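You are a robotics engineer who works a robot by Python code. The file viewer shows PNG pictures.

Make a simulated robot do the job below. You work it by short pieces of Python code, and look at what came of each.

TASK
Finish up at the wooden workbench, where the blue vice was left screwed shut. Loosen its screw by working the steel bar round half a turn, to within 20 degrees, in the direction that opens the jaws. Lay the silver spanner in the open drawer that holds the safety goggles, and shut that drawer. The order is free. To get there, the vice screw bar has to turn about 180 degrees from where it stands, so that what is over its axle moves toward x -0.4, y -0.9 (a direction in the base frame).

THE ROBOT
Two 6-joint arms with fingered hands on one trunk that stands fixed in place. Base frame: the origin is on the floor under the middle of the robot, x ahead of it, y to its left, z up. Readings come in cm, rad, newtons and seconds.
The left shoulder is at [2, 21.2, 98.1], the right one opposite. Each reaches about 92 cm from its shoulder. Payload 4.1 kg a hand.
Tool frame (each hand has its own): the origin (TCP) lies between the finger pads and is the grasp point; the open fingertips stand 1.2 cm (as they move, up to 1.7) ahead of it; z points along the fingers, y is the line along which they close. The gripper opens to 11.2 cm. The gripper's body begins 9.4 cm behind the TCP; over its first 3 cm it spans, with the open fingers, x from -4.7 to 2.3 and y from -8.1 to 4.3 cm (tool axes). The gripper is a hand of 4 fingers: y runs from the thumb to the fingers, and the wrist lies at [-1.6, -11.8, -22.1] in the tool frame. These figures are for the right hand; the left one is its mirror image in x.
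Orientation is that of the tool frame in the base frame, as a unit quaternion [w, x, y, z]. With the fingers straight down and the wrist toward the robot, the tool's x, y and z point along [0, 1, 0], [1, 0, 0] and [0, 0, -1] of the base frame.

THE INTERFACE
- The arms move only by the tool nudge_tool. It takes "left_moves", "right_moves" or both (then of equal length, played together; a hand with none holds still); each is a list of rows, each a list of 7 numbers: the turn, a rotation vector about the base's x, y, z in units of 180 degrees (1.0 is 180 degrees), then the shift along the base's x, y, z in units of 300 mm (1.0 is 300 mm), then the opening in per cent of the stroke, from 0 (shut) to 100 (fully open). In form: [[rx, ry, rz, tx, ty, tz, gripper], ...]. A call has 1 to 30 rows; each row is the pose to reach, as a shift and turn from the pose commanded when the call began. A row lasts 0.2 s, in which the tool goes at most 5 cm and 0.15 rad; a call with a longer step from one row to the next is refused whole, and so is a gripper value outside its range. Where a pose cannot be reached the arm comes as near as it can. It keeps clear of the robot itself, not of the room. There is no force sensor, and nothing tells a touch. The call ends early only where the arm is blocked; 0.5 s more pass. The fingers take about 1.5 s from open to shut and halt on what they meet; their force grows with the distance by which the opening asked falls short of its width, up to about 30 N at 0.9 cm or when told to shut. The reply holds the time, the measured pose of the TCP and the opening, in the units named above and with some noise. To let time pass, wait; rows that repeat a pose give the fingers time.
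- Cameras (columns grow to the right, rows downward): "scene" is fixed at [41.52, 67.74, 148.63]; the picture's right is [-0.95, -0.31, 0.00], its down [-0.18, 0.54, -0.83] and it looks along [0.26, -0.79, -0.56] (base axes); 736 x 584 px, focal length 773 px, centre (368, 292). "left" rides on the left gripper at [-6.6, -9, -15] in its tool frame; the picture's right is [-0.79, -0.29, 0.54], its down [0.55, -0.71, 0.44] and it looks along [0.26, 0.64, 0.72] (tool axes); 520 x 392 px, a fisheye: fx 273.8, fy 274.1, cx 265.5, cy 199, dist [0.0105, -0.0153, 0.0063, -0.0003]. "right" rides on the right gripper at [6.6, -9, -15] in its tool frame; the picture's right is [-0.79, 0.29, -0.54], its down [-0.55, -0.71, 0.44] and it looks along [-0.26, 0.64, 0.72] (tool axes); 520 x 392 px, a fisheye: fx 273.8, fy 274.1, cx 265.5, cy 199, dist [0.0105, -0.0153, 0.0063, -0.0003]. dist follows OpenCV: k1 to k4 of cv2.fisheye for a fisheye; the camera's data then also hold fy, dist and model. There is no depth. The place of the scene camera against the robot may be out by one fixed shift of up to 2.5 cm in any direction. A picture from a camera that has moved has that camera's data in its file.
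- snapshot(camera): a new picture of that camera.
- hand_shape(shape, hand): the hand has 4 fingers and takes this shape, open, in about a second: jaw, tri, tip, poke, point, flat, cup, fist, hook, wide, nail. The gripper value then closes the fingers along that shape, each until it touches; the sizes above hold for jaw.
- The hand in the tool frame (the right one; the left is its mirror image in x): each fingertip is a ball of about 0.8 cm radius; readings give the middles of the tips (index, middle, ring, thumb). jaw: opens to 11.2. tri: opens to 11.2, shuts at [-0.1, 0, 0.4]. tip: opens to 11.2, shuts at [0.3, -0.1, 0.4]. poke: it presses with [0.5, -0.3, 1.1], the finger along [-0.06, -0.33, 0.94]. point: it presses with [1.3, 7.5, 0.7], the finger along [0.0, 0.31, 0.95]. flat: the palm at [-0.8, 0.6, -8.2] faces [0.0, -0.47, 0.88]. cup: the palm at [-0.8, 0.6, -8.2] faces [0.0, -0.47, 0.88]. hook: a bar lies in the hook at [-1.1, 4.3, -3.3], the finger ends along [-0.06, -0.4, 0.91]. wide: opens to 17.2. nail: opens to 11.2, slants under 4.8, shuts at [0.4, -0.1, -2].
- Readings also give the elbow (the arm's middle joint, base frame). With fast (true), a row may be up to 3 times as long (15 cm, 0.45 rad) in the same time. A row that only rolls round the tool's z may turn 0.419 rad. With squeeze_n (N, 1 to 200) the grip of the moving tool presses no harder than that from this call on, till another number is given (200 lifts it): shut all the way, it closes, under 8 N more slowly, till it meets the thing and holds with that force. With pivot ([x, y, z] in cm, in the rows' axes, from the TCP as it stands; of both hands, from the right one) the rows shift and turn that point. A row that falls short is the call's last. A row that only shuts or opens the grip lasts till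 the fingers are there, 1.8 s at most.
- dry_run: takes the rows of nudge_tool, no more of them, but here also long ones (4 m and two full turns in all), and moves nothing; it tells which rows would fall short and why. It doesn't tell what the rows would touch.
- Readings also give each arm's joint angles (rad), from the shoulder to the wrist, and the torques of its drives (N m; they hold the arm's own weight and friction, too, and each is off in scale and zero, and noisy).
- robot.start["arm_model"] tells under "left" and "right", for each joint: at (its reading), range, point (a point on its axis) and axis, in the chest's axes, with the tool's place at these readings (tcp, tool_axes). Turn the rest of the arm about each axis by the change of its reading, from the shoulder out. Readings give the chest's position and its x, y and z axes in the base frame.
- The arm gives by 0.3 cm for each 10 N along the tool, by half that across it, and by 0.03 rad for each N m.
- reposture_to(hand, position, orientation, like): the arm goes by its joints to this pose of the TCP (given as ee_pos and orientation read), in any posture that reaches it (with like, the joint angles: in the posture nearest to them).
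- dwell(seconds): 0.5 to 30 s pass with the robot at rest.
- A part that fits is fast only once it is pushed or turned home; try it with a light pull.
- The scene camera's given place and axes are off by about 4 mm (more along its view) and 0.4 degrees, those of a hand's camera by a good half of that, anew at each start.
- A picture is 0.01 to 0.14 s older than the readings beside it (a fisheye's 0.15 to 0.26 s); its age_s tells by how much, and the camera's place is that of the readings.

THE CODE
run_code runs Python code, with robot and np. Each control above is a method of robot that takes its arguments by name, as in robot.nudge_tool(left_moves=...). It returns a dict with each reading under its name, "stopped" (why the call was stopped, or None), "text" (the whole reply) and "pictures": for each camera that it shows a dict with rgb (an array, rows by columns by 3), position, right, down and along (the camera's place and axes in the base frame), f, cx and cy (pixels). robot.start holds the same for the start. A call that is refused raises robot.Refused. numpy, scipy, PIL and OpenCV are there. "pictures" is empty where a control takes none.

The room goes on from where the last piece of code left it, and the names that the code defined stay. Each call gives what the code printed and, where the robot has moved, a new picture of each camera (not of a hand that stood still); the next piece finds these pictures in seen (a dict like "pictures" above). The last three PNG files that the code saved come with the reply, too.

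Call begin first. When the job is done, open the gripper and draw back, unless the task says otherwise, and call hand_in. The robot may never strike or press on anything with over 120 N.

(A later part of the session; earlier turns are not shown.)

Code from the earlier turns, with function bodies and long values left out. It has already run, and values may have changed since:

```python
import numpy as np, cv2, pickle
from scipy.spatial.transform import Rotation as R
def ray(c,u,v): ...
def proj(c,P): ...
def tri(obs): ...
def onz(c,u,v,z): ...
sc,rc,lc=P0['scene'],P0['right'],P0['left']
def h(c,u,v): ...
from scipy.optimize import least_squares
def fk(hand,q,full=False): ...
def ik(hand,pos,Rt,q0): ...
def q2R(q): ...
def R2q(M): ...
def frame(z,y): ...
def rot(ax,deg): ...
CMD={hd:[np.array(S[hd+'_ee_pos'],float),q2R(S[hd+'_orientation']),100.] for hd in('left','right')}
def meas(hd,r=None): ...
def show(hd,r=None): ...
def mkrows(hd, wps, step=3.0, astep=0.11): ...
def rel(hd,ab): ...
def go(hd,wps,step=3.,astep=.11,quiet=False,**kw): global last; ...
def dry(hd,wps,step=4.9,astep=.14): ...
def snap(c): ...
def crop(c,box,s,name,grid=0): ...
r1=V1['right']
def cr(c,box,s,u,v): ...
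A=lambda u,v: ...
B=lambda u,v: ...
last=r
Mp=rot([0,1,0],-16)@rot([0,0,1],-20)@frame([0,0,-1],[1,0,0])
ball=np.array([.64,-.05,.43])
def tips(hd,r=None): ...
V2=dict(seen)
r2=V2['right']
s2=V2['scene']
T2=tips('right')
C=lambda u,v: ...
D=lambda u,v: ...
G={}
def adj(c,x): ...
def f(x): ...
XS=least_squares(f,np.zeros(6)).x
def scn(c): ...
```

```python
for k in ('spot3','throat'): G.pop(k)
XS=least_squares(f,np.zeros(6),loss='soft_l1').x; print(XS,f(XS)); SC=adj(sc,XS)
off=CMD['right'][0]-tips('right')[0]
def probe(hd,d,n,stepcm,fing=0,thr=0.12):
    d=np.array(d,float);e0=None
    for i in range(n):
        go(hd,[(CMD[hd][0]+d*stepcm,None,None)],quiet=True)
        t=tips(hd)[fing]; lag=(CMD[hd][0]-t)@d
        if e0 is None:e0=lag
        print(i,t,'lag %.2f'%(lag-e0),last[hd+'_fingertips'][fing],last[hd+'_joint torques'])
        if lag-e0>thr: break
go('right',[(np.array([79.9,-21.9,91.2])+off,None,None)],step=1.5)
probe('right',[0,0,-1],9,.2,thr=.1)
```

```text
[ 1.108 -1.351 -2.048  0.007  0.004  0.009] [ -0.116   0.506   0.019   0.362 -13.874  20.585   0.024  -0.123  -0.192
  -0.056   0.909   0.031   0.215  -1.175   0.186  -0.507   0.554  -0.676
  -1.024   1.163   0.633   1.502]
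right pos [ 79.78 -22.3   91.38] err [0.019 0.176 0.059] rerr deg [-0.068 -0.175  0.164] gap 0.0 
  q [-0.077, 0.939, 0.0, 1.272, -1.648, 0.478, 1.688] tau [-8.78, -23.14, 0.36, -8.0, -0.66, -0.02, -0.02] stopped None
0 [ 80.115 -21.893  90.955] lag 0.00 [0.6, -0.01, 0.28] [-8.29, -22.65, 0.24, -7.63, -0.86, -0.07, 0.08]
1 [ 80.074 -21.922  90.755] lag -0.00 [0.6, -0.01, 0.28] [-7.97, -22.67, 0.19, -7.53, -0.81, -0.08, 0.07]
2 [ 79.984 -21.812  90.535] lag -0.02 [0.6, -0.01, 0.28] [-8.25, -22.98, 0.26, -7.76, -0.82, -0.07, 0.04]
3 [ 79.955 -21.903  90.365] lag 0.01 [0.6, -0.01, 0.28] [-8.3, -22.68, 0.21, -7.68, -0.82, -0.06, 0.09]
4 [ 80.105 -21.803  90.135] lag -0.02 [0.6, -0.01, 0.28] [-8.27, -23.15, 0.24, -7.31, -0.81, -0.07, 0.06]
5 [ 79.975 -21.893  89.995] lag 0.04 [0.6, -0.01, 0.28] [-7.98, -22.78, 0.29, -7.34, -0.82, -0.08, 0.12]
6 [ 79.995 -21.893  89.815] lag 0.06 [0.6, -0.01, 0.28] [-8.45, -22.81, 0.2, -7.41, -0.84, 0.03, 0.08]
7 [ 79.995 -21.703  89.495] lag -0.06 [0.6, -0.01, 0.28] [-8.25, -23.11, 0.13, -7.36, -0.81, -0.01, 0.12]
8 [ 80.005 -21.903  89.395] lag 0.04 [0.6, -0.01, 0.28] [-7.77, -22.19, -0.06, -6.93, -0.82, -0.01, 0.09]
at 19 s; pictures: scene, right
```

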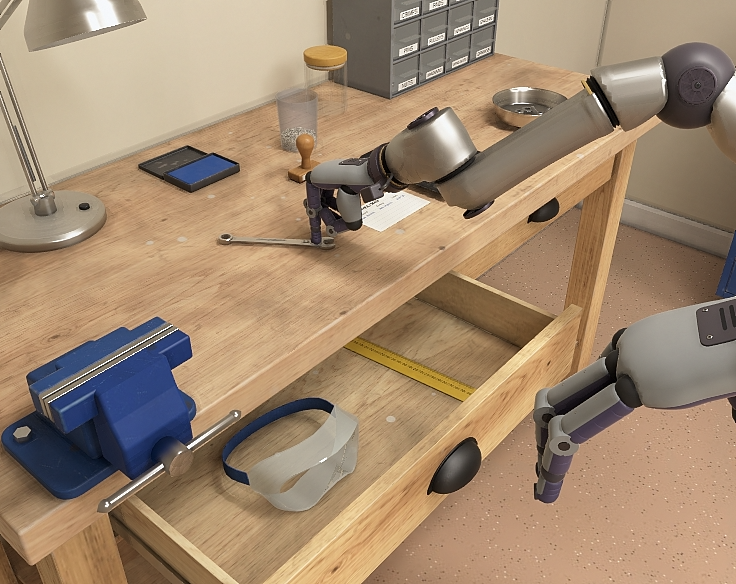

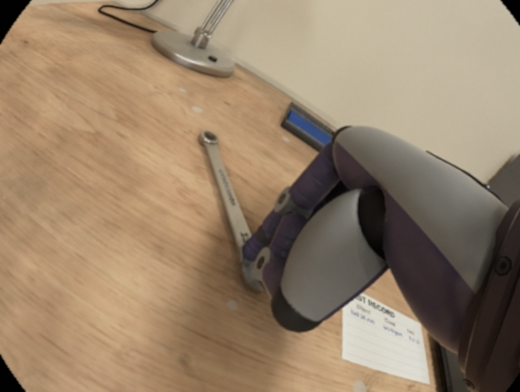

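```python
V3=dict(seen); T3=tips('right')
probe('right',[0,0,-1],2,.1,thr=.15)
c=snap('right'); crop(c,(170,180,330,340),6,'a.png'); crop(snap('scene'),(270,190,390,270),8,'b.png')
```

```text
0 [ 80.005 -21.903  89.365] lag 0.00 [0.6, -0.01, 0.28] [-7.66, -21.46, 0.31, -6.48, -0.66, 0.01, 0.05]
1 [ 80.006 -21.902  89.357] lag 0.09 [0.6, -0.01, 0.28] [-6.98, -20.28, 0.21, -5.9, -0.46, 0.04, 0.02]
at 20 s; pictures: scene, a.png, b.png
```

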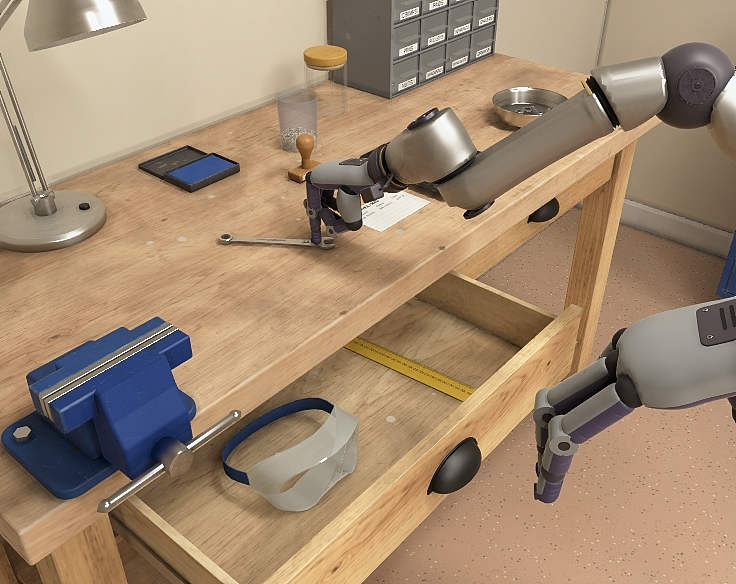

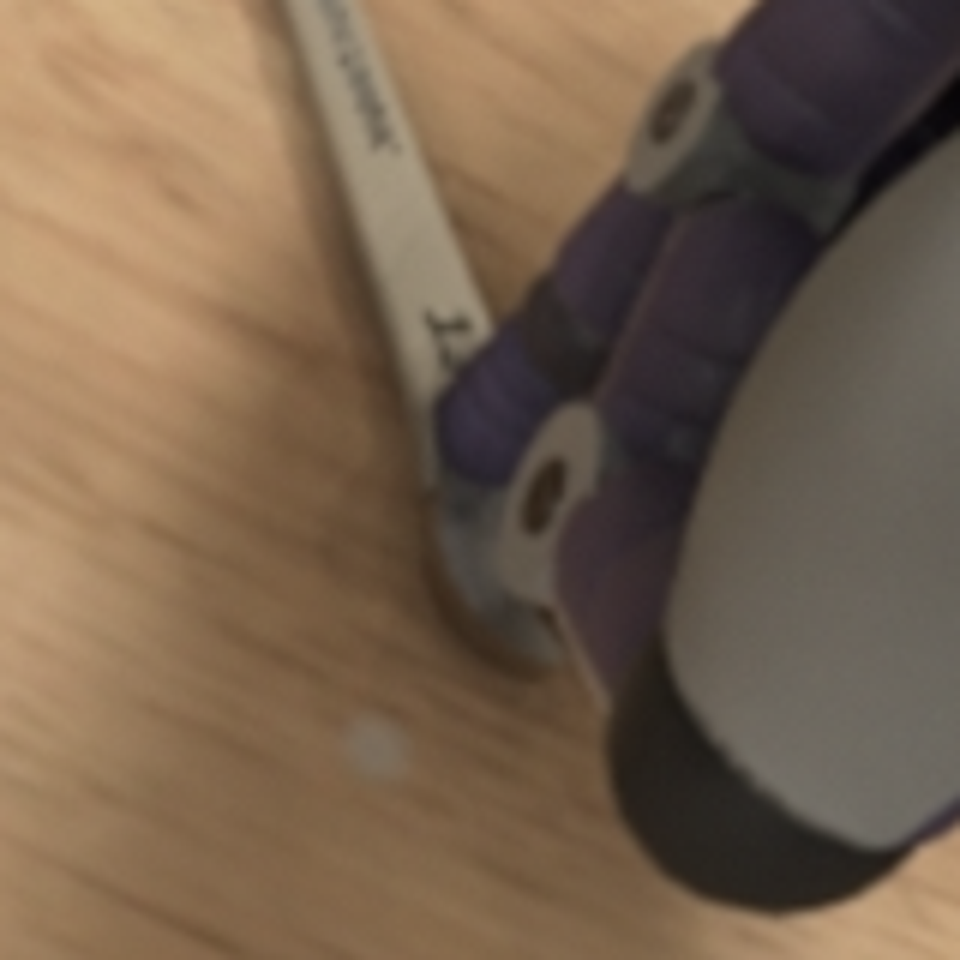

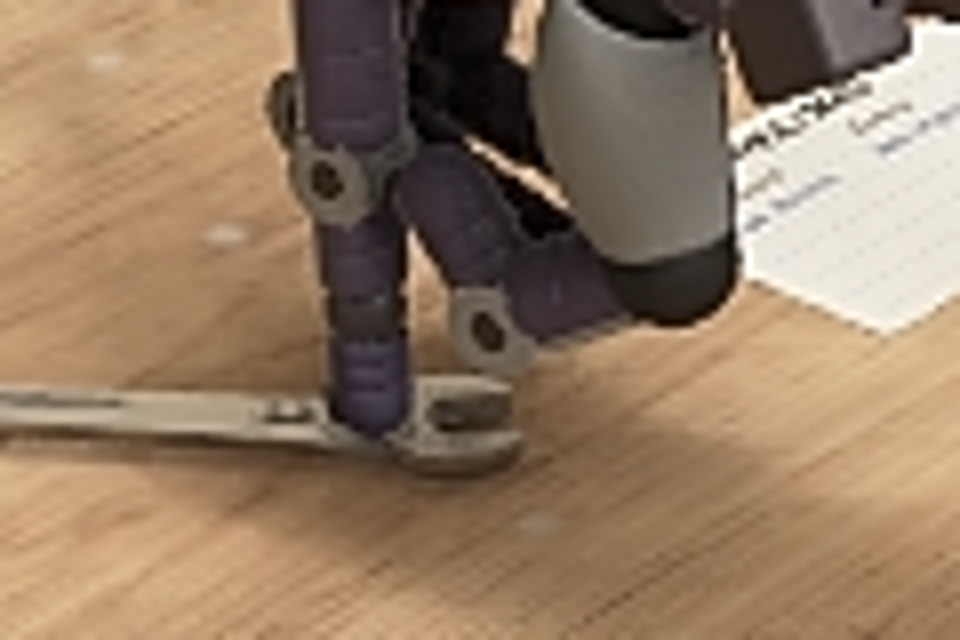

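```python
go('right',[(CMD['right'][0]+np.array([-4,-.8,0]),None,None)],step=.6)
print(tips('right')[0])
```

```text
right pos [ 75.68 -23.15  89.58] err [-0.081  0.126  0.259] rerr deg [ 0.112 -0.199  0.028] gap 0.0 
  q [-0.019, 0.836, 0.0, 1.529, -2.0, 0.476, 2.044] tau [-6.89, -19.94, 0.2, -5.46, -0.4, 0.27, -0.01] stopped None
[ 75.953 -22.575  89.275]
at 22 s; pictures: scene, right
```

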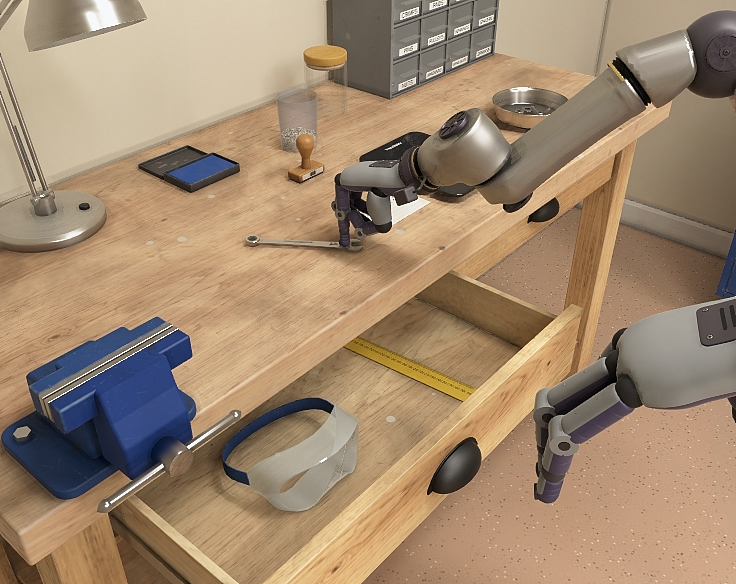

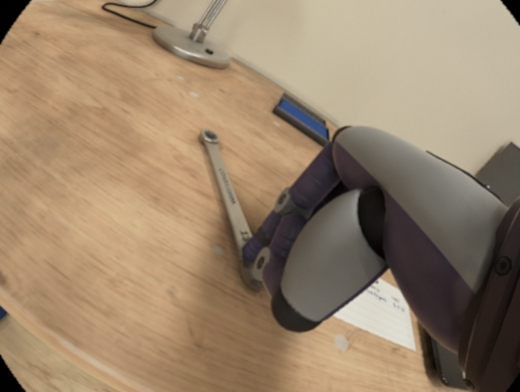

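```python
for u,v in [(250,388),(350,315),(440,252),(20,545)]: print('edge',onz(SC,u,v,88.2))
for u,v in [(344,215),(380,231),(430,203)]: print('card',onz(SC,u,v,88.2))
pb=CMD['right'][0]+CMD['right'][1]@np.array([.6,-.01,.28]); print(pb)
Mp2=rot([0,0,1],10)@Mp
tg=np.array([68.0,-24.6,pb[2]])
print(ik('right',tg-Mp2@np.array([.6,-.01,.28]),Mp2,last['right_joint angles']))
go('right',[(tg-Mp2@np.array([.6,-.01,.28]),Mp2,None)],step=.6)
print(tips('right')[0])
```

```text
edge [75.888  8.843 88.2  ]
edge [69.902 -7.727 88.2  ]
edge [ 62.818 -26.12   88.2  ]
edge [86.279 34.518 88.2  ]
card [ 79.534 -31.881  88.2  ]
card [ 72.767 -29.016  88.2  ]
card [ 67.952 -39.928  88.2  ]
[ 76.027 -22.709  89.106]
(array([ 0.135,  0.637,  0.   ,  1.821, -2.612,  0.338,  2.447]), np.float64(4.143040901563569e-14))
right pos [ 67.86 -25.24  89.43] err [ 0.023 -0.035  0.109] rerr deg [-0.042 -0.145 -0.339] gap 0.0 
  q [0.129, 0.634, 0.0, 1.824, -2.595, 0.344, 2.438] tau [-4.2, -15.56, 0.2, -3.45, 0.13, 0.02, -0.12] stopped None
[ 68.077 -24.705  89.101]
at 25 s; pictures: scene, right
```

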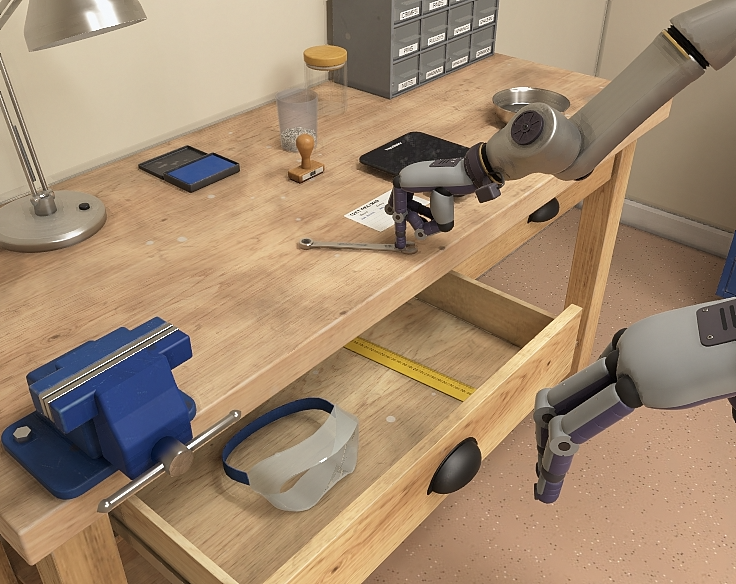

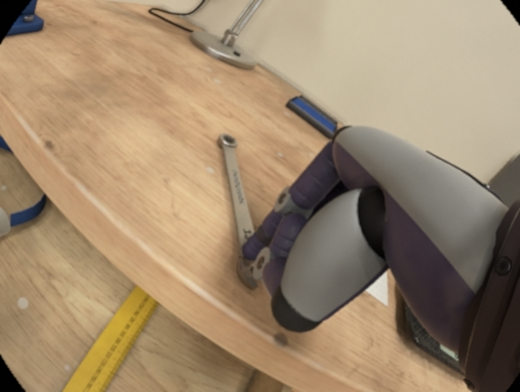

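```python
V4=dict(seen); r4=V4['right']
print(onz(r4,228,141,88.7),onz(SC,306,241,88.8), tri([(r4,228,141),(SC,306,241)]))
ball=np.array([.6,-.01,.28])
go('right',[(CMD['right'][0]+[0,0,3.5],None,None)],step=1.2,quiet=True)
go('right',[(np.array([80.5,-21.6,92.3])-Mp@ball,Mp,None)],step=2.5)
print(tips('right')[0])
```

```text
[ 81.673 -21.707  88.7  ] [ 81.719 -21.871  88.8  ] (array([ 81.637, -21.728,  88.805]), array([0.082, 0.082]))
right pos [ 80.09 -21.99  92.44] err [-0.145  0.177 -0.075] rerr deg [ 0.019  0.158 -0.051] gap 0.0 
  q [-0.099, 0.949, 0.0, 1.22, -1.543, 0.499, 1.59] tau [-8.35, -24.04, 0.26, -7.96, -0.71, -0.09, -0.04] stopped None
[ 80.392 -21.499  92.11 ]
at 28 s; pictures: scene, right
```

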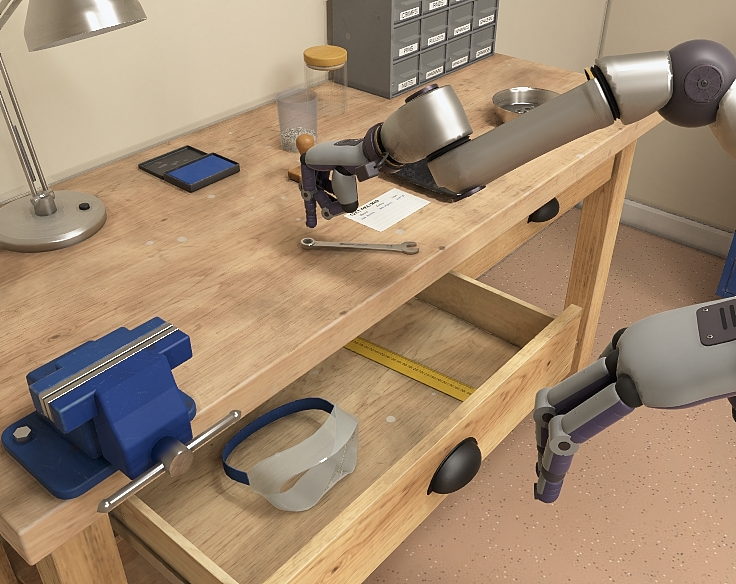

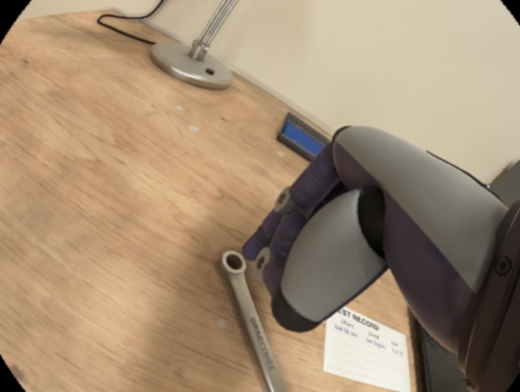

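```python
V5=dict(seen); r5=V5['right']
print(onz(r5,234,262,88.9), tri([(r5,234,262),(r4,228,141),(SC,306,241)]))
rg=onz(r5,234,262,88.9)
go('right',[(np.array([rg[0],rg[1],90.3])-Mp@ball,Mp,None)],step=1)
probe('right',[0,0,-1],7,.15,thr=.12)
```

```text
[ 81.631 -21.844  88.9  ] (array([ 81.662, -21.792,  88.806]), array([0.091, 0.128, 0.048]))
right pos [ 81.34 -22.28  90.6 ] err [-0.026  0.132  0.085] rerr deg [-0.089 -0.074 -0.161] gap 0.0 
  q [-0.082, 1.005, 0.0, 1.155, -1.548, 0.485, 1.581] tau [-8.28, -24.06, 0.27, -7.32, -0.97, -0.2, 0.11] stopped None
0 [ 81.574 -21.82   89.99 ] lag 0.00 [0.53, 0.02, 0.4] [-8.44, -23.26, 0.31, -7.65, -0.98, -0.25, 0.08]
1 [ 81.674 -21.9    89.91 ] lag 0.07 [0.53, 0.02, 0.4] [-8.76, -23.57, 0.15, -7.87, -0.94, -0.22, 0.08]
2 [ 81.704 -21.76   89.86 ] lag 0.17 [0.53, 0.02, 0.4] [-8.25, -23.3, -0.06, -7.3, -0.93, -0.15, 0.05]
at 30 s; pictures: scene, right
```

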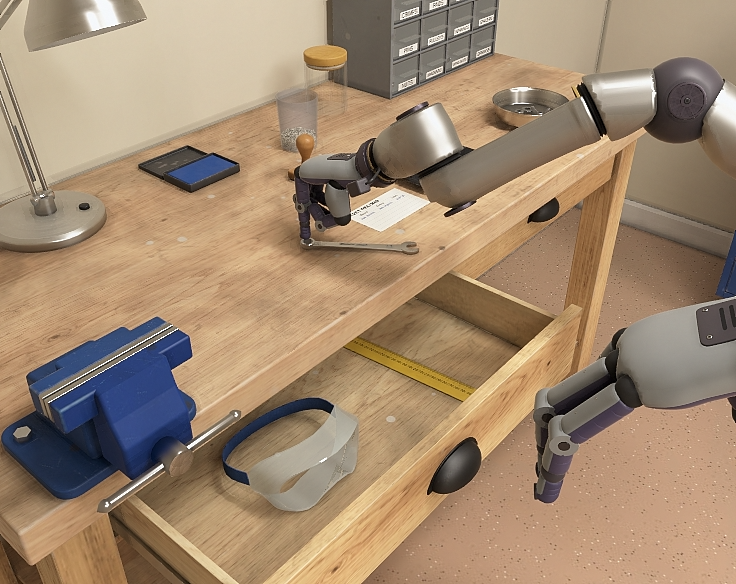

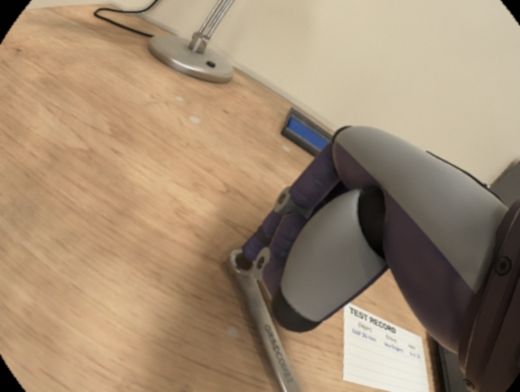

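```python
def touch(hd,d,n,stepcm,jw,thr,base=None,fing=0):
    # step along d until the weighted torque change passes thr
    d=np.array(d,float); t0=np.array(last[hd+'_joint torques']) if base is None else np.array(base)
    for i in range(n):
        go(hd,[(CMD[hd][0]+d*stepcm,None,None)],quiet=True)
        dt=np.array(last[hd+'_joint torques'])-t0
        print(i,tips(hd)[fing],'cmd',CMD[hd][0],'dtau',dt)
        if dt@jw>thr: return True
    return False
JW=np.array([0,1,0,1,0,0,0.])
touch('right',[0,0,-1],6,.12,JW,2.6,base=[-8.5,-23.5,.2,-7.65,-.95,-.22,.08])
```

```text
0 [ 81.764 -21.81   89.59 ] cmd [ 81.366 -22.412  89.945] dtau [ 0.26  0.05 -0.03  0.01  0.04  0.01  0.04]
1 [ 81.774 -21.96   89.72 ] cmd [ 81.366 -22.412  89.825] dtau [ 0.35  0.58  0.42  0.83  0.15  0.09 -0.07]
2 [ 81.775 -21.97   89.701] cmd [ 81.366 -22.412  89.705] dtau [ 1.2   2.41  0.3   1.76  0.41  0.1  -0.06]
at 31 s; pictures: scene
```

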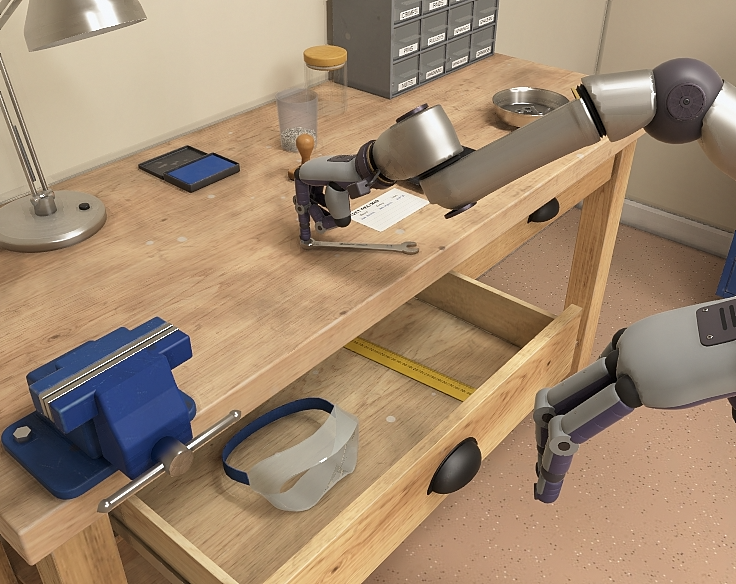

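```python
ball=np.array([.53,.02,.4])
pb=CMD['right'][0]+CMD['right'][1]@ball; cen=np.array([67.3,-25,pb[2]])
wps=[]
for a in np.linspace(0,42,15)[1:]:
    M=rot([0,0,1],a*.3)@Mp; p=cen+rot([0,0,1],a)@(pb-cen)+[0,0,-.08*a/42]; wps.append((p-M@ball,M,None))
print(ik('right',wps[-1][0],wps[-1][1],last['right_joint angles']))
go('right',wps); print(tips('right')[0])
```

```text
(array([-0.111,  0.878,  0.   ,  1.507, -2.037,  0.376,  1.998]), np.float64(1.4175567234676596e-12))
right pos [ 75.64 -13.68  89.67] err [-0.089 -0.037  0.045] rerr deg [-0.228  0.26  -0.154] gap 0.0 
  q [-0.115, 0.876, 0.0, 1.51, -2.019, 0.382, 1.984] tau [-8.35, -21.4, 0.45, -7.51, -0.44, 0.2, 0.0] stopped None
[ 75.791 -13.076  89.393]
at 34 s; pictures: scene, right
```

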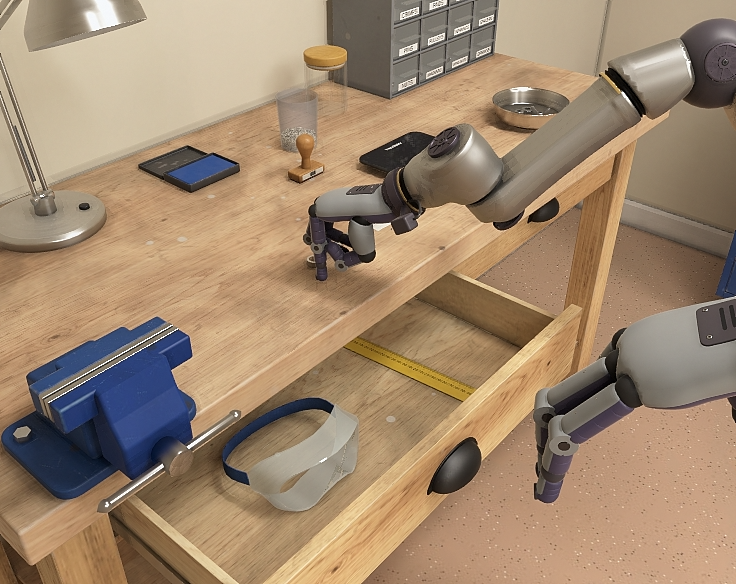

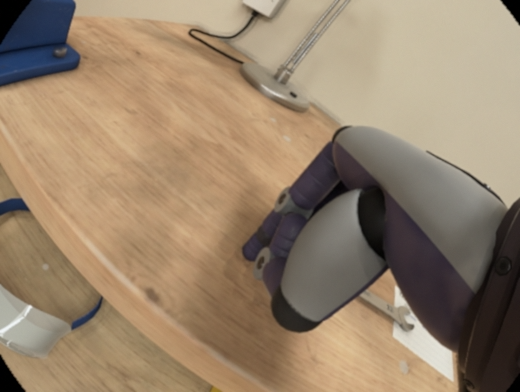

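```python
go('right',[(CMD['right'][0]+[0,0,4],None,None)],step=1.2,quiet=True)
Mv=rot([0,0,1],-40)@frame([0,0,-1],[1,0,0])
print(ik('right',np.array([71,-24,99.]),Mv,last['right_joint angles']))
go('right',[([73,-19,99.],None,None),([71,-24,99.],Mv,None)])
```

```text
(array([-0.245,  0.853,  0.   ,  1.068, -0.989,  1.063,  1.292]), np.float64(2.2106158054407125e-14))
right pos [ 70.92 -23.91  98.94] err [-0.08  0.09 -0.06] rerr deg [ 0.201 -0.159 -0.049] gap 0.0 
  q [-0.248, 0.848, 0.0, 1.08, -0.993, 1.058, 1.302] tau [-8.05, -21.54, 0.02, -7.52, -1.65, -0.26, 0.05] stopped None
at 38 s; pictures: scene, right
```

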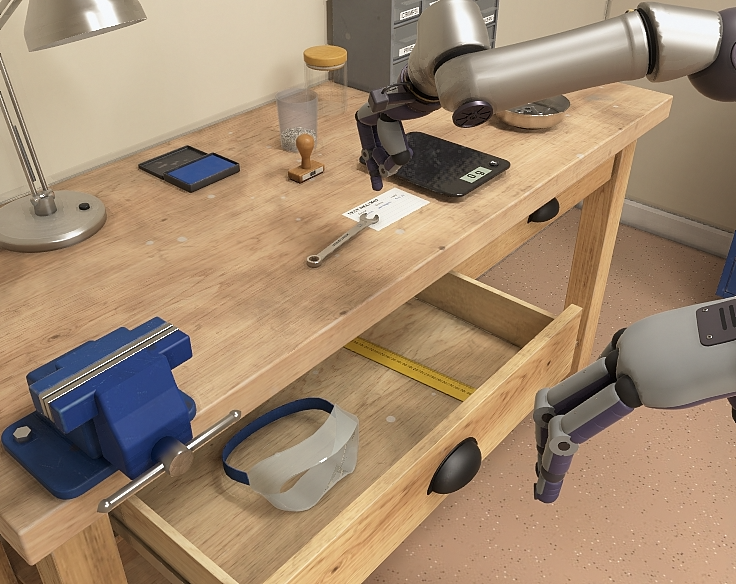

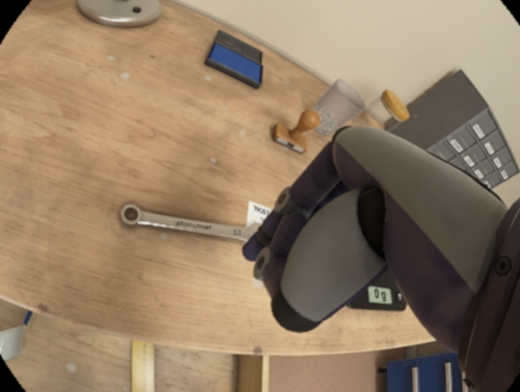

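```python
V6=dict(seen); r6=V6['right']
ringp=onz(SC,314,259,88.8); opn=onz(SC,369,218,88.7); print(ringp,opn,onz(r6,131,214,88.8),onz(r6,238,233,88.6))
r=robot.hand_shape(shape='nail',hand='right'); last=r
axs=ringp-opn; axs[2]=0; axs/=np.linalg.norm(axs); print(axs)
Mg=frame([0,0,-1],[axs[1],-axs[0],0]); mid=(ringp+opn)/2
pg=np.array([mid[0],mid[1],92.5])-Mg@np.array([.44,-.08,0])
print(ik('right',pg,Mg,last['right_joint angles']),ik('right',pg-[0,0,5.6],Mg,last['right_joint angles']))
go('right',[(None,None,28)],quiet=True)
go('right',[(pg,Mg,28)])
print(last['right_fingertips'],tips('right'))
```

```text
[ 78.807 -17.722  88.8  ] [ 75.295 -31.385  88.7  ] [ 78.727 -17.658  88.8  ] [ 75.762 -29.171  88.6  ]
[0.249 0.969 0.   ]
(array([-0.127,  1.041,  0.   ,  0.776, -0.723,  0.823,  0.631]), np.float64(4.504379095443836e-14)) (array([-0.088,  1.048,  0.   ,  0.959, -0.856,  0.662,  0.792]), np.float64(5.143269311011471e-14))
right pos [ 77.1  -24.99  92.44] err [ 0.081  0.01  -0.06 ] rerr deg [-0.131 -0.392  0.033] gap 3.09 
  q [-0.127, 1.035, 0.0, 0.792, -0.735, 0.81, 0.642] tau [-8.75, -23.77, 0.3, -7.63, -1.32, -0.71, 0.04] stopped None
[[0.87, 2.16, -1.89], [-1.01, -1.53, -3.57], [-2.71, -2.13, -4.56], [0.1, -2.35, -2.22]] [[ 79.395 -24.679  94.345]
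 [ 75.343 -25.58   95.999]
 [ 74.333 -27.076  96.986]
 [ 74.833 -24.304  94.643]]
at 42 s; pictures: scene, right
```

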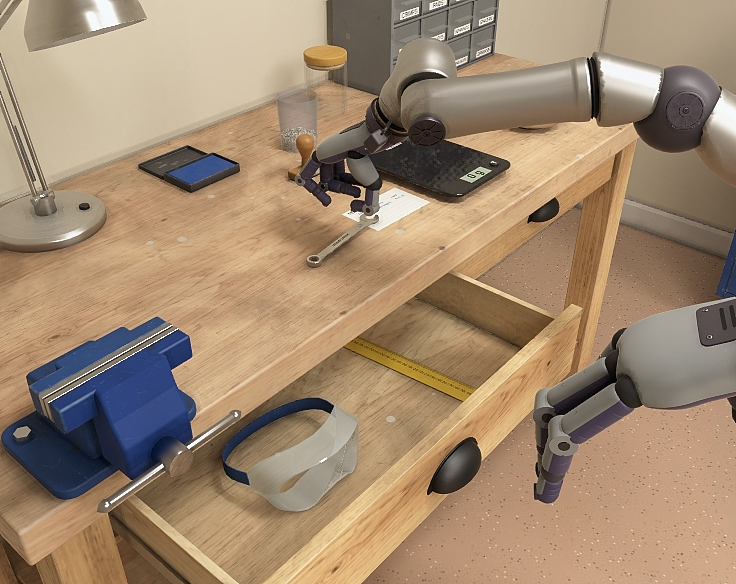

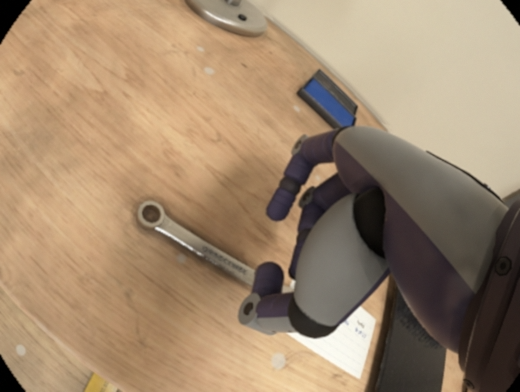

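```python
V7=dict(seen); r7=V7['right']
print(onz(r7,151,213,88.8),onz(r7,225,263,88.55),tri([(r7,151,213),(r6,131,214),(SC,314,259)]))
a=onz(r7,151,213,88.8); b=onz(r7,235,268,88.55); print(b,(a-b)/np.linalg.norm(a-b))
go('right',[(None,None,21)],quiet=True)
ft=np.array(last['right_fingertips']); m=(ft[0]+ft[3])/2; print(ft)
mid=np.array([76.95,-24.7,90.3])
go('right',[(mid-Mg@m,Mg,None)],step=1.2)
print(last['right_fingertips'],tips('right'))
c=snap('right'); crop(c,(150,150,350,350),5,'a.png'); crop(snap('scene'),(290,180,410,280),8,'b.png')
```

```text
[ 79.072 -17.559  88.8  ] [ 77.296 -24.118  88.55 ] (array([ 78.8  , -17.591,  88.935]), array([0.189, 0.13 , 0.067]))
[ 77.134 -25.021  88.55 ] [0.251 0.967 0.032]
[[ 0.73  1.8  -1.93]
 [-1.13 -1.55 -3.62]
 [-2.71 -2.13 -4.56]
 [ 0.1  -2.01 -2.08]]
right pos [ 76.73 -25.05  88.17] err [-0.218  0.078 -0.125] rerr deg [-0.041 -0.322  0.033] gap 2.33 
  q [-0.096, 1.026, 0.0, 0.963, -0.85, 0.675, 0.785] tau [-8.44, -23.74, 0.39, -7.81, -1.11, -0.66, 0.05] stopped None
[[0.82, 1.92, -1.94], [-1.1, -1.49, -3.52], [-2.71, -2.13, -4.56], [0.1, -2.01, -2.08]] [[ 78.783 -24.731  90.121]
 [ 74.994 -25.743  91.681]
 [ 73.968 -27.143  92.716]
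 [ 74.796 -24.452  90.239]]
at 45 s; pictures: scene, right, a.png, b.png
```

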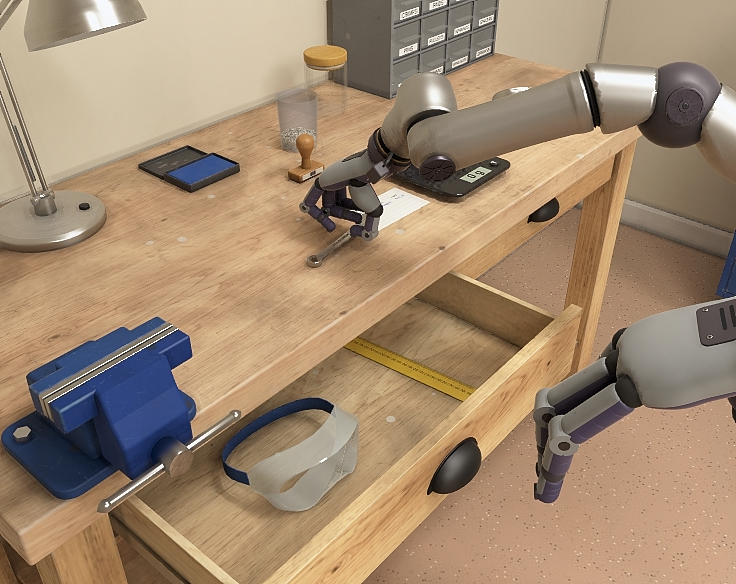

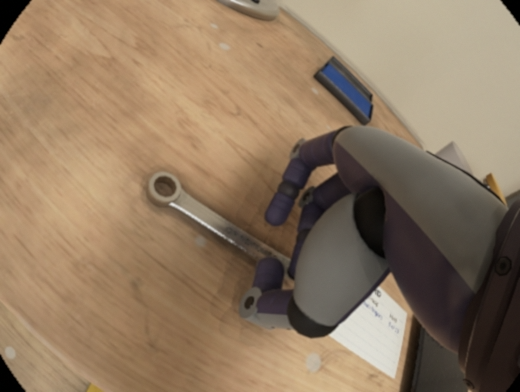

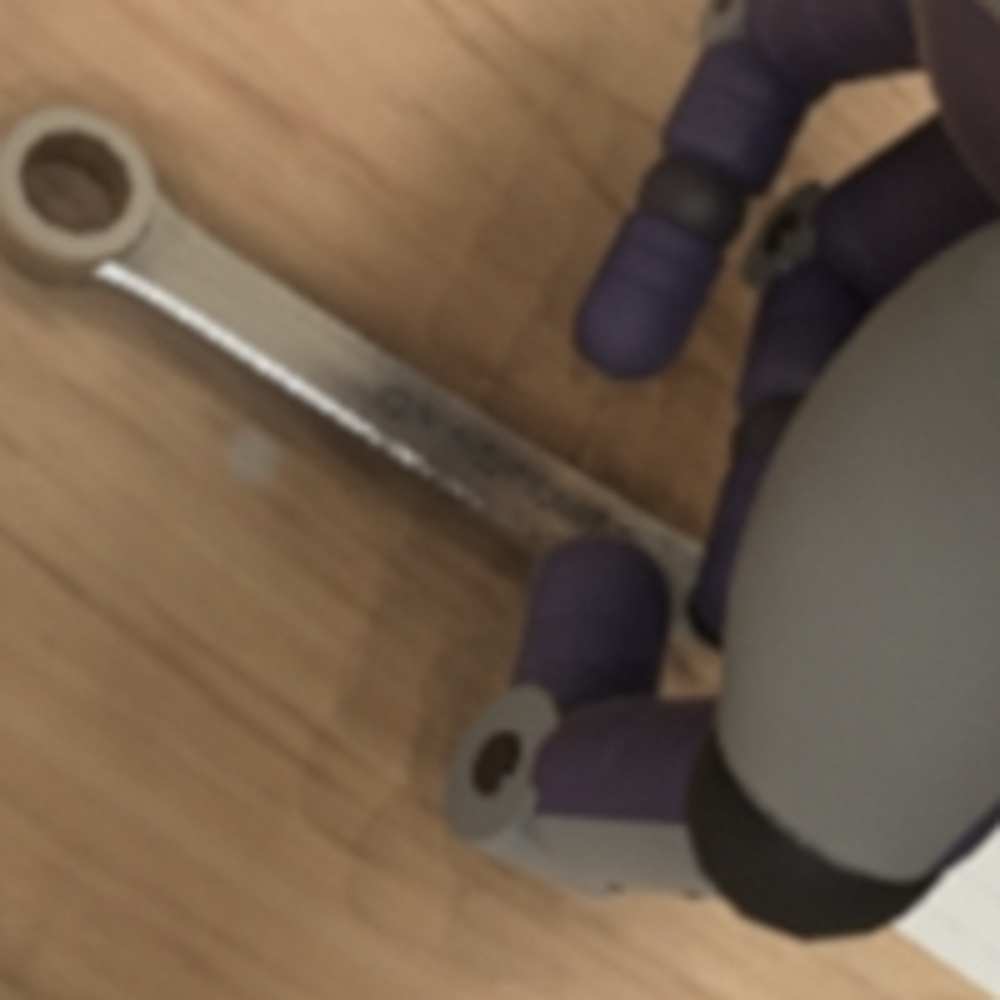

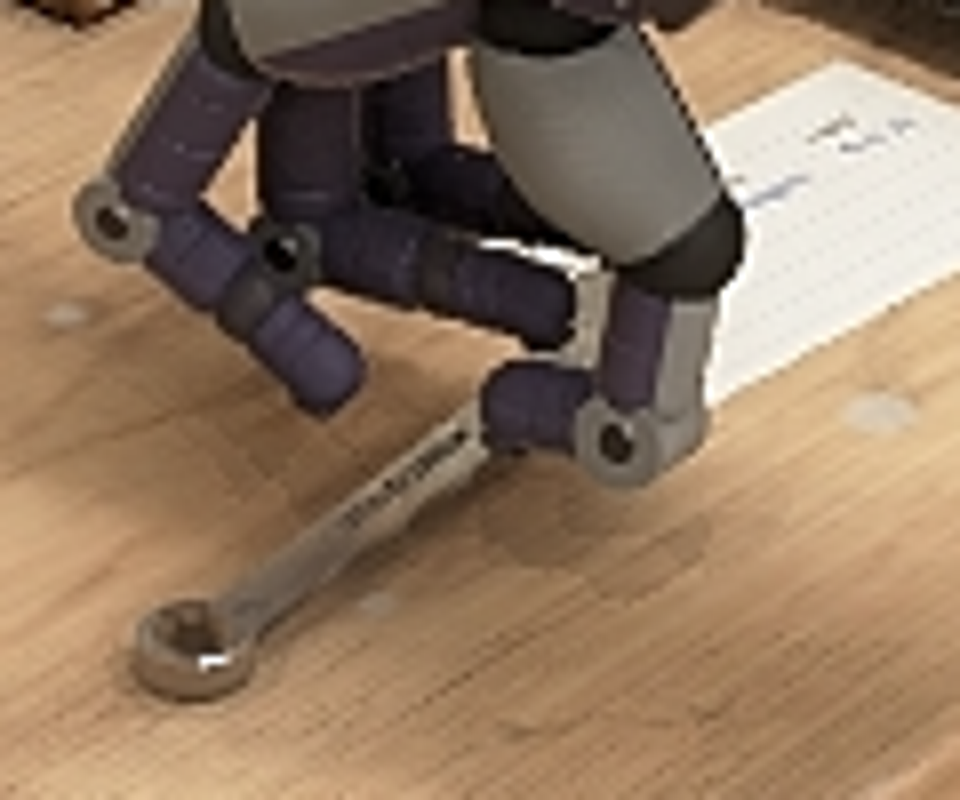

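```python
r8=seen['right']; print(onz(r8,150+(520+.5)/5-.5,150+(490+.5)/5-.5,88.55),onz(r8,150+75/5,150+182/5,88.85))
go('right',[(CMD['right'][0]+[0.1,0,-.7],None,None)],step=.4)
touch('right',[0,0,-1],9,.13,JW,2.2)
print(last['right_fingertips'],tips('right'))
```

```text
[ 77.015 -24.297  88.55 ] [ 78.721 -17.673  88.85 ]
right pos [ 77.11 -24.95  87.52] err [ 0.062  0.178 -0.075] rerr deg [-0.041 -0.322  0.033] gap 2.33 
  q [-0.093, 1.038, 0.0, 0.958, -0.853, 0.668, 0.789] tau [-8.47, -24.05, 0.16, -7.03, -1.3, -0.71, 0.1] stopped None
0 [ 79.13  -24.728  89.393] cmd [ 77.048 -25.128  87.465] dtau [ 0.06  0.61 -0.08 -0.48  0.06  0.   -0.03]
1 [ 79.18  -24.798  89.473] cmd [ 77.048 -25.128  87.335] dtau [ 0.04  0.69  0.07 -0.4   0.06  0.01 -0.07]
2 [ 79.04  -24.678  89.293] cmd [ 77.048 -25.128  87.205] dtau [ 0.2   0.48  0.18 -0.25  0.07  0.03 -0.03]
3 [ 79.28  -24.818  89.153] cmd [ 77.048 -25.128  87.075] dtau [-0.27  0.13  0.23 -0.9   0.19  0.12 -0.08]
4 [ 79.12  -24.828  89.003] cmd [ 77.048 -25.128  86.945] dtau [ 0.05  0.26  0.08 -0.51  0.06  0.02 -0.04]
5 [ 79.17  -24.788  88.823] cmd [ 77.048 -25.128  86.815] dtau [ 0.67  0.8   0.04  0.38  0.04  0.13 -0.03]
6 [ 79.17  -24.805  88.873] cmd [ 77.048 -25.128  86.685] dtau [ 0.45  1.7   0.07 -0.15  0.2   0.27 -0.05]
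7 [ 79.039 -24.832  88.856] cmd [ 77.048 -25.128  86.555] dtau [ 0.96  2.8  -0.21  1.07  0.31  0.31 -0.1 ]
[[0.78, 1.85, -1.99], [-1.1, -1.49, -3.52], [-2.71, -2.13, -4.56], [0.13, -2.1, -2.06]] [[ 79.039 -24.832  88.856]
 [ 75.324 -25.822  90.356]
 [ 74.295 -27.221  91.389]
 [ 75.051 -24.48   88.892]]
at 49 s; pictures: scene, right
```

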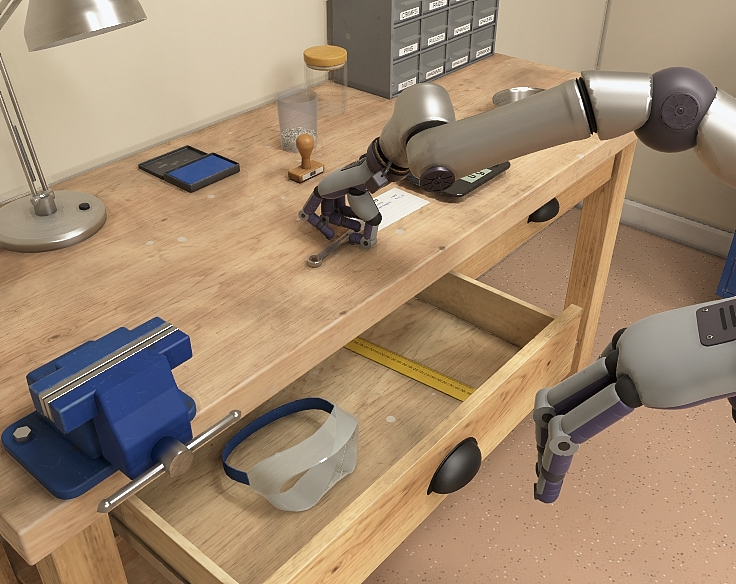

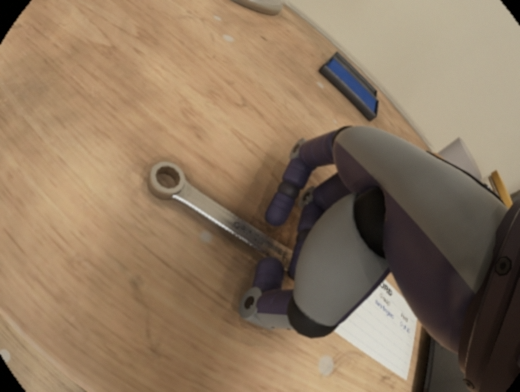

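```python
go('right',[(CMD['right'][0]+[0,0,.08],None,None)],quiet=True)
go('right',[(None,None,0)],squeeze_n=5)
print(last['right_fingertips'])
crop(snap('right'),(150,150,350,350),4,'a.png')
go('right',[(CMD['right'][0]+[0,0,1.6],None,None)],step=.8)
print(last['right_fingertips'])
crop(snap('right'),(150,150,350,350),4,'c.png'); crop(snap('scene'),(290,180,410,280),8,'b.png')
```

```text
right pos [ 77.07 -25.14  86.83] err [ 0.022 -0.012  0.195] rerr deg [-0.111 -0.231 -0.128] gap 1.33 
  q [-0.087, 1.049, 0.0, 0.958, -0.862, 0.66, 0.798] tau [-7.7, -21.24, 0.39, -6.29, -0.91, -0.21, -0.06] stopped None
[[0.82, 1.09, -2.04], [-1.1, -1.49, -3.52], [-2.71, -2.13, -4.56], [0.1, -1.51, -2.11]]
right pos [ 77.11 -25.    88.37] err [0.062 0.128 0.135] rerr deg [-0.251 -0.05  -0.128] gap 0.39 
  q [-0.098, 1.042, 0.0, 0.923, -0.826, 0.7, 0.752] tau [-8.74, -23.15, 0.38, -7.76, -1.12, -0.56, 0.01] stopped None
[[0.69, 0.53, -2.04], [-1.09, -1.65, -3.64], [-2.72, -2.24, -4.67], [0.12, -1.17, -2.09]]
at 51 s; pictures: scene, right, a.png, c.png, b.png
```

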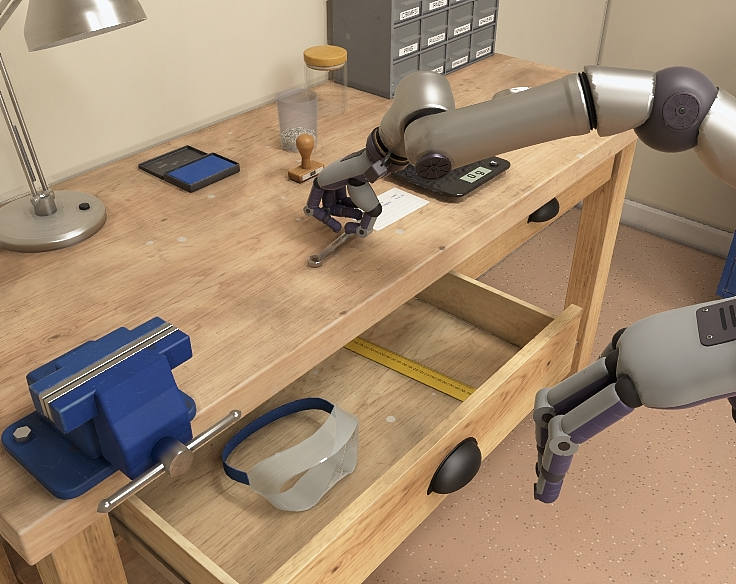

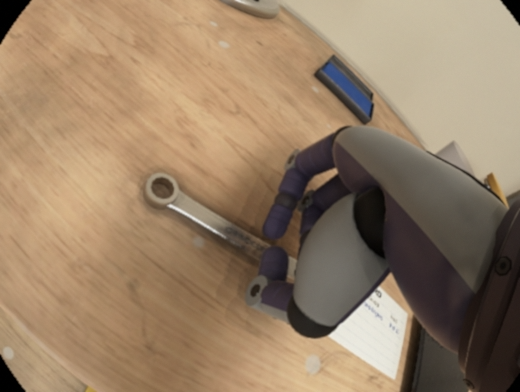

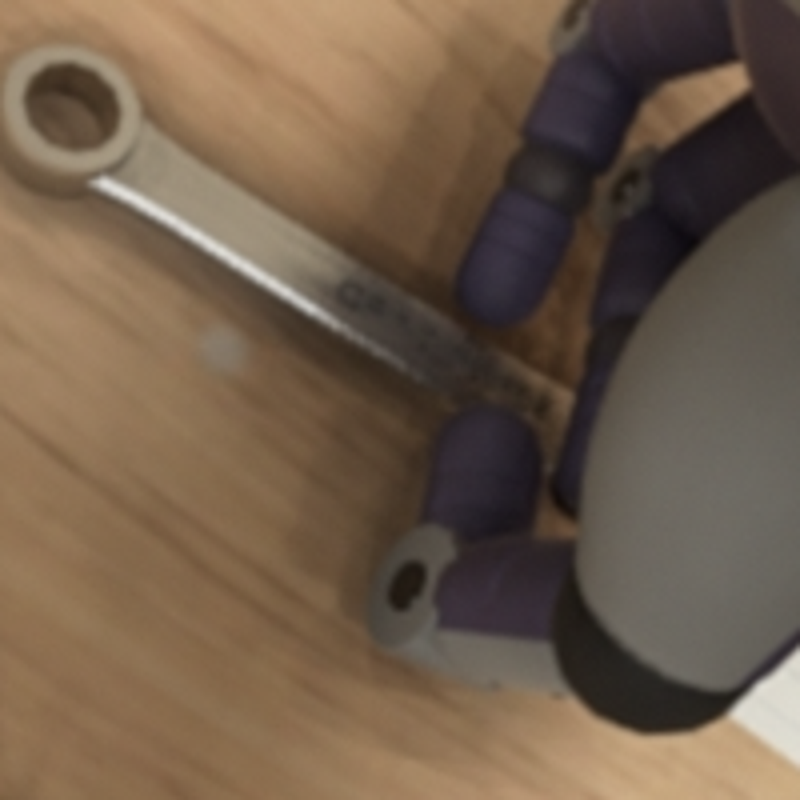

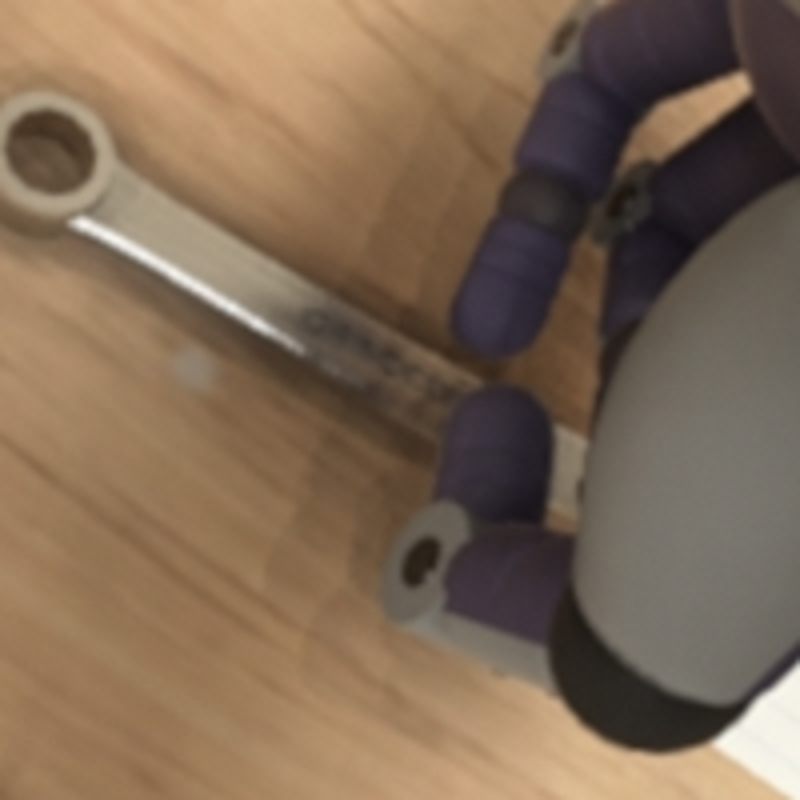

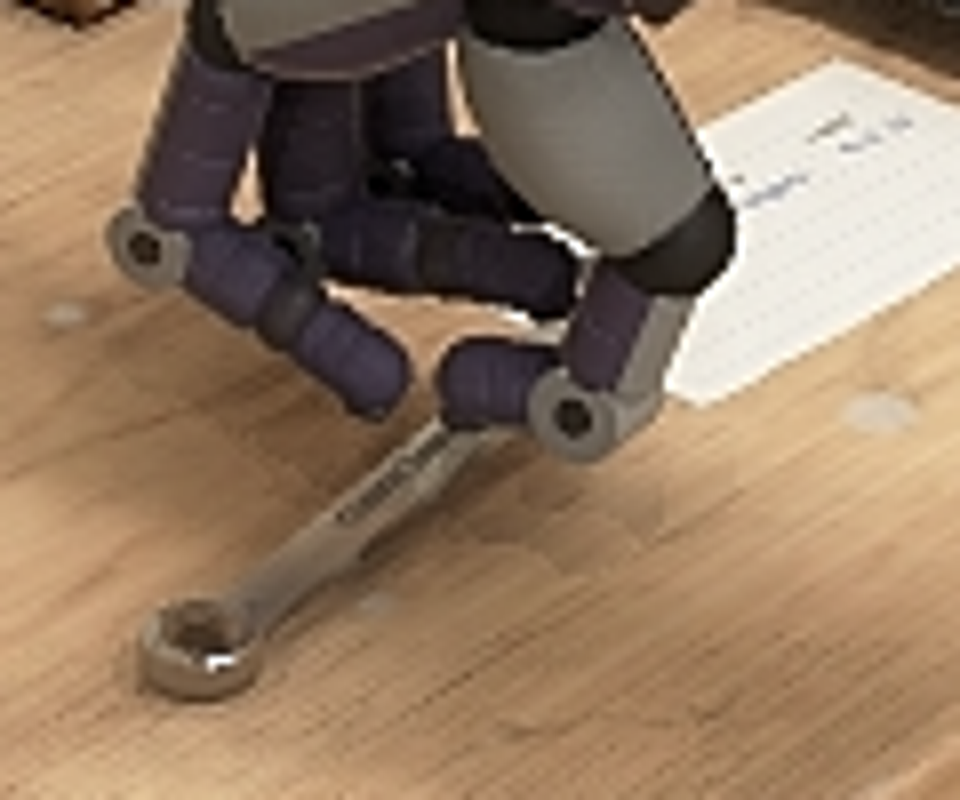

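```python
go('right',[(None,None,22)],quiet=True,squeeze_n=8)
print(last['right_fingertips'])
base=np.array(last['right_joint torques'])
go('right',[([77.0,-25.13,86.45],None,None)],step=.6)
print(last['right_fingertips'])
go('right',[(None,None,0)],squeeze_n=10)
print(last['t'],last['right_fingertips'])
last=robot.dwell(seconds=1.0); show('right'); print(last['right_fingertips'])
crop(snap('right'),(200,170,330,340),6,'a.png'); crop(snap('scene'),(300,195,390,275),11,'b.png')
```

```text
[[0.8, 1.96, -1.94], [-1.12, -1.7, -3.52], [-2.66, -2.11, -4.51], [0.11, -2.13, -2.06]]
right pos [ 76.99 -24.97  86.85] err [-0.01  0.16  0.4 ] rerr deg [-0.131 -0.392  0.033] gap 2.45 
  q [-0.086, 1.044, 0.0, 0.976, -0.876, 0.651, 0.812] tau [-7.23, -19.36, 0.08, -5.18, -0.61, 0.0, -0.09] stopped None
[[0.84, 1.84, -1.96], [-1.12, -1.7, -3.52], [-2.66, -2.11, -4.51], [0.08, -2.12, -2.11]]
right pos [ 76.98 -25.    86.82] err [-0.02  0.13  0.37] rerr deg [-0.292 -0.371  0.033] gap 1.41 
  q [-0.086, 1.044, 0.0, 0.976, -0.876, 0.649, 0.812] tau [-7.44, -19.4, 0.1, -5.26, -0.64, 0.01, -0.03] stopped None
54.0 [[0.76, 1.23, -1.94], [-1.12, -1.7, -3.52], [-2.66, -2.11, -4.51], [0.14, -1.52, -2.12]]
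right pos [ 76.98 -25.06  86.85] err [-0.02  0.07  0.4 ] rerr deg [-0.292 -0.371  0.033] gap 0.91 
  q [-0.086, 1.042, 0.0, 0.979, -0.878, 0.649, 0.813] tau [-7.38, -20.11, 0.22, -5.52, -0.81, -0.55, 0.07] stopped None
[[0.76, 0.93, -2.03], [-1.05, -1.9, -4.45], [-2.66, -2.28, -5.49], [0.06, -1.36, -2.06]]
at 55 s; pictures: scene, right, a.png, b.png
```

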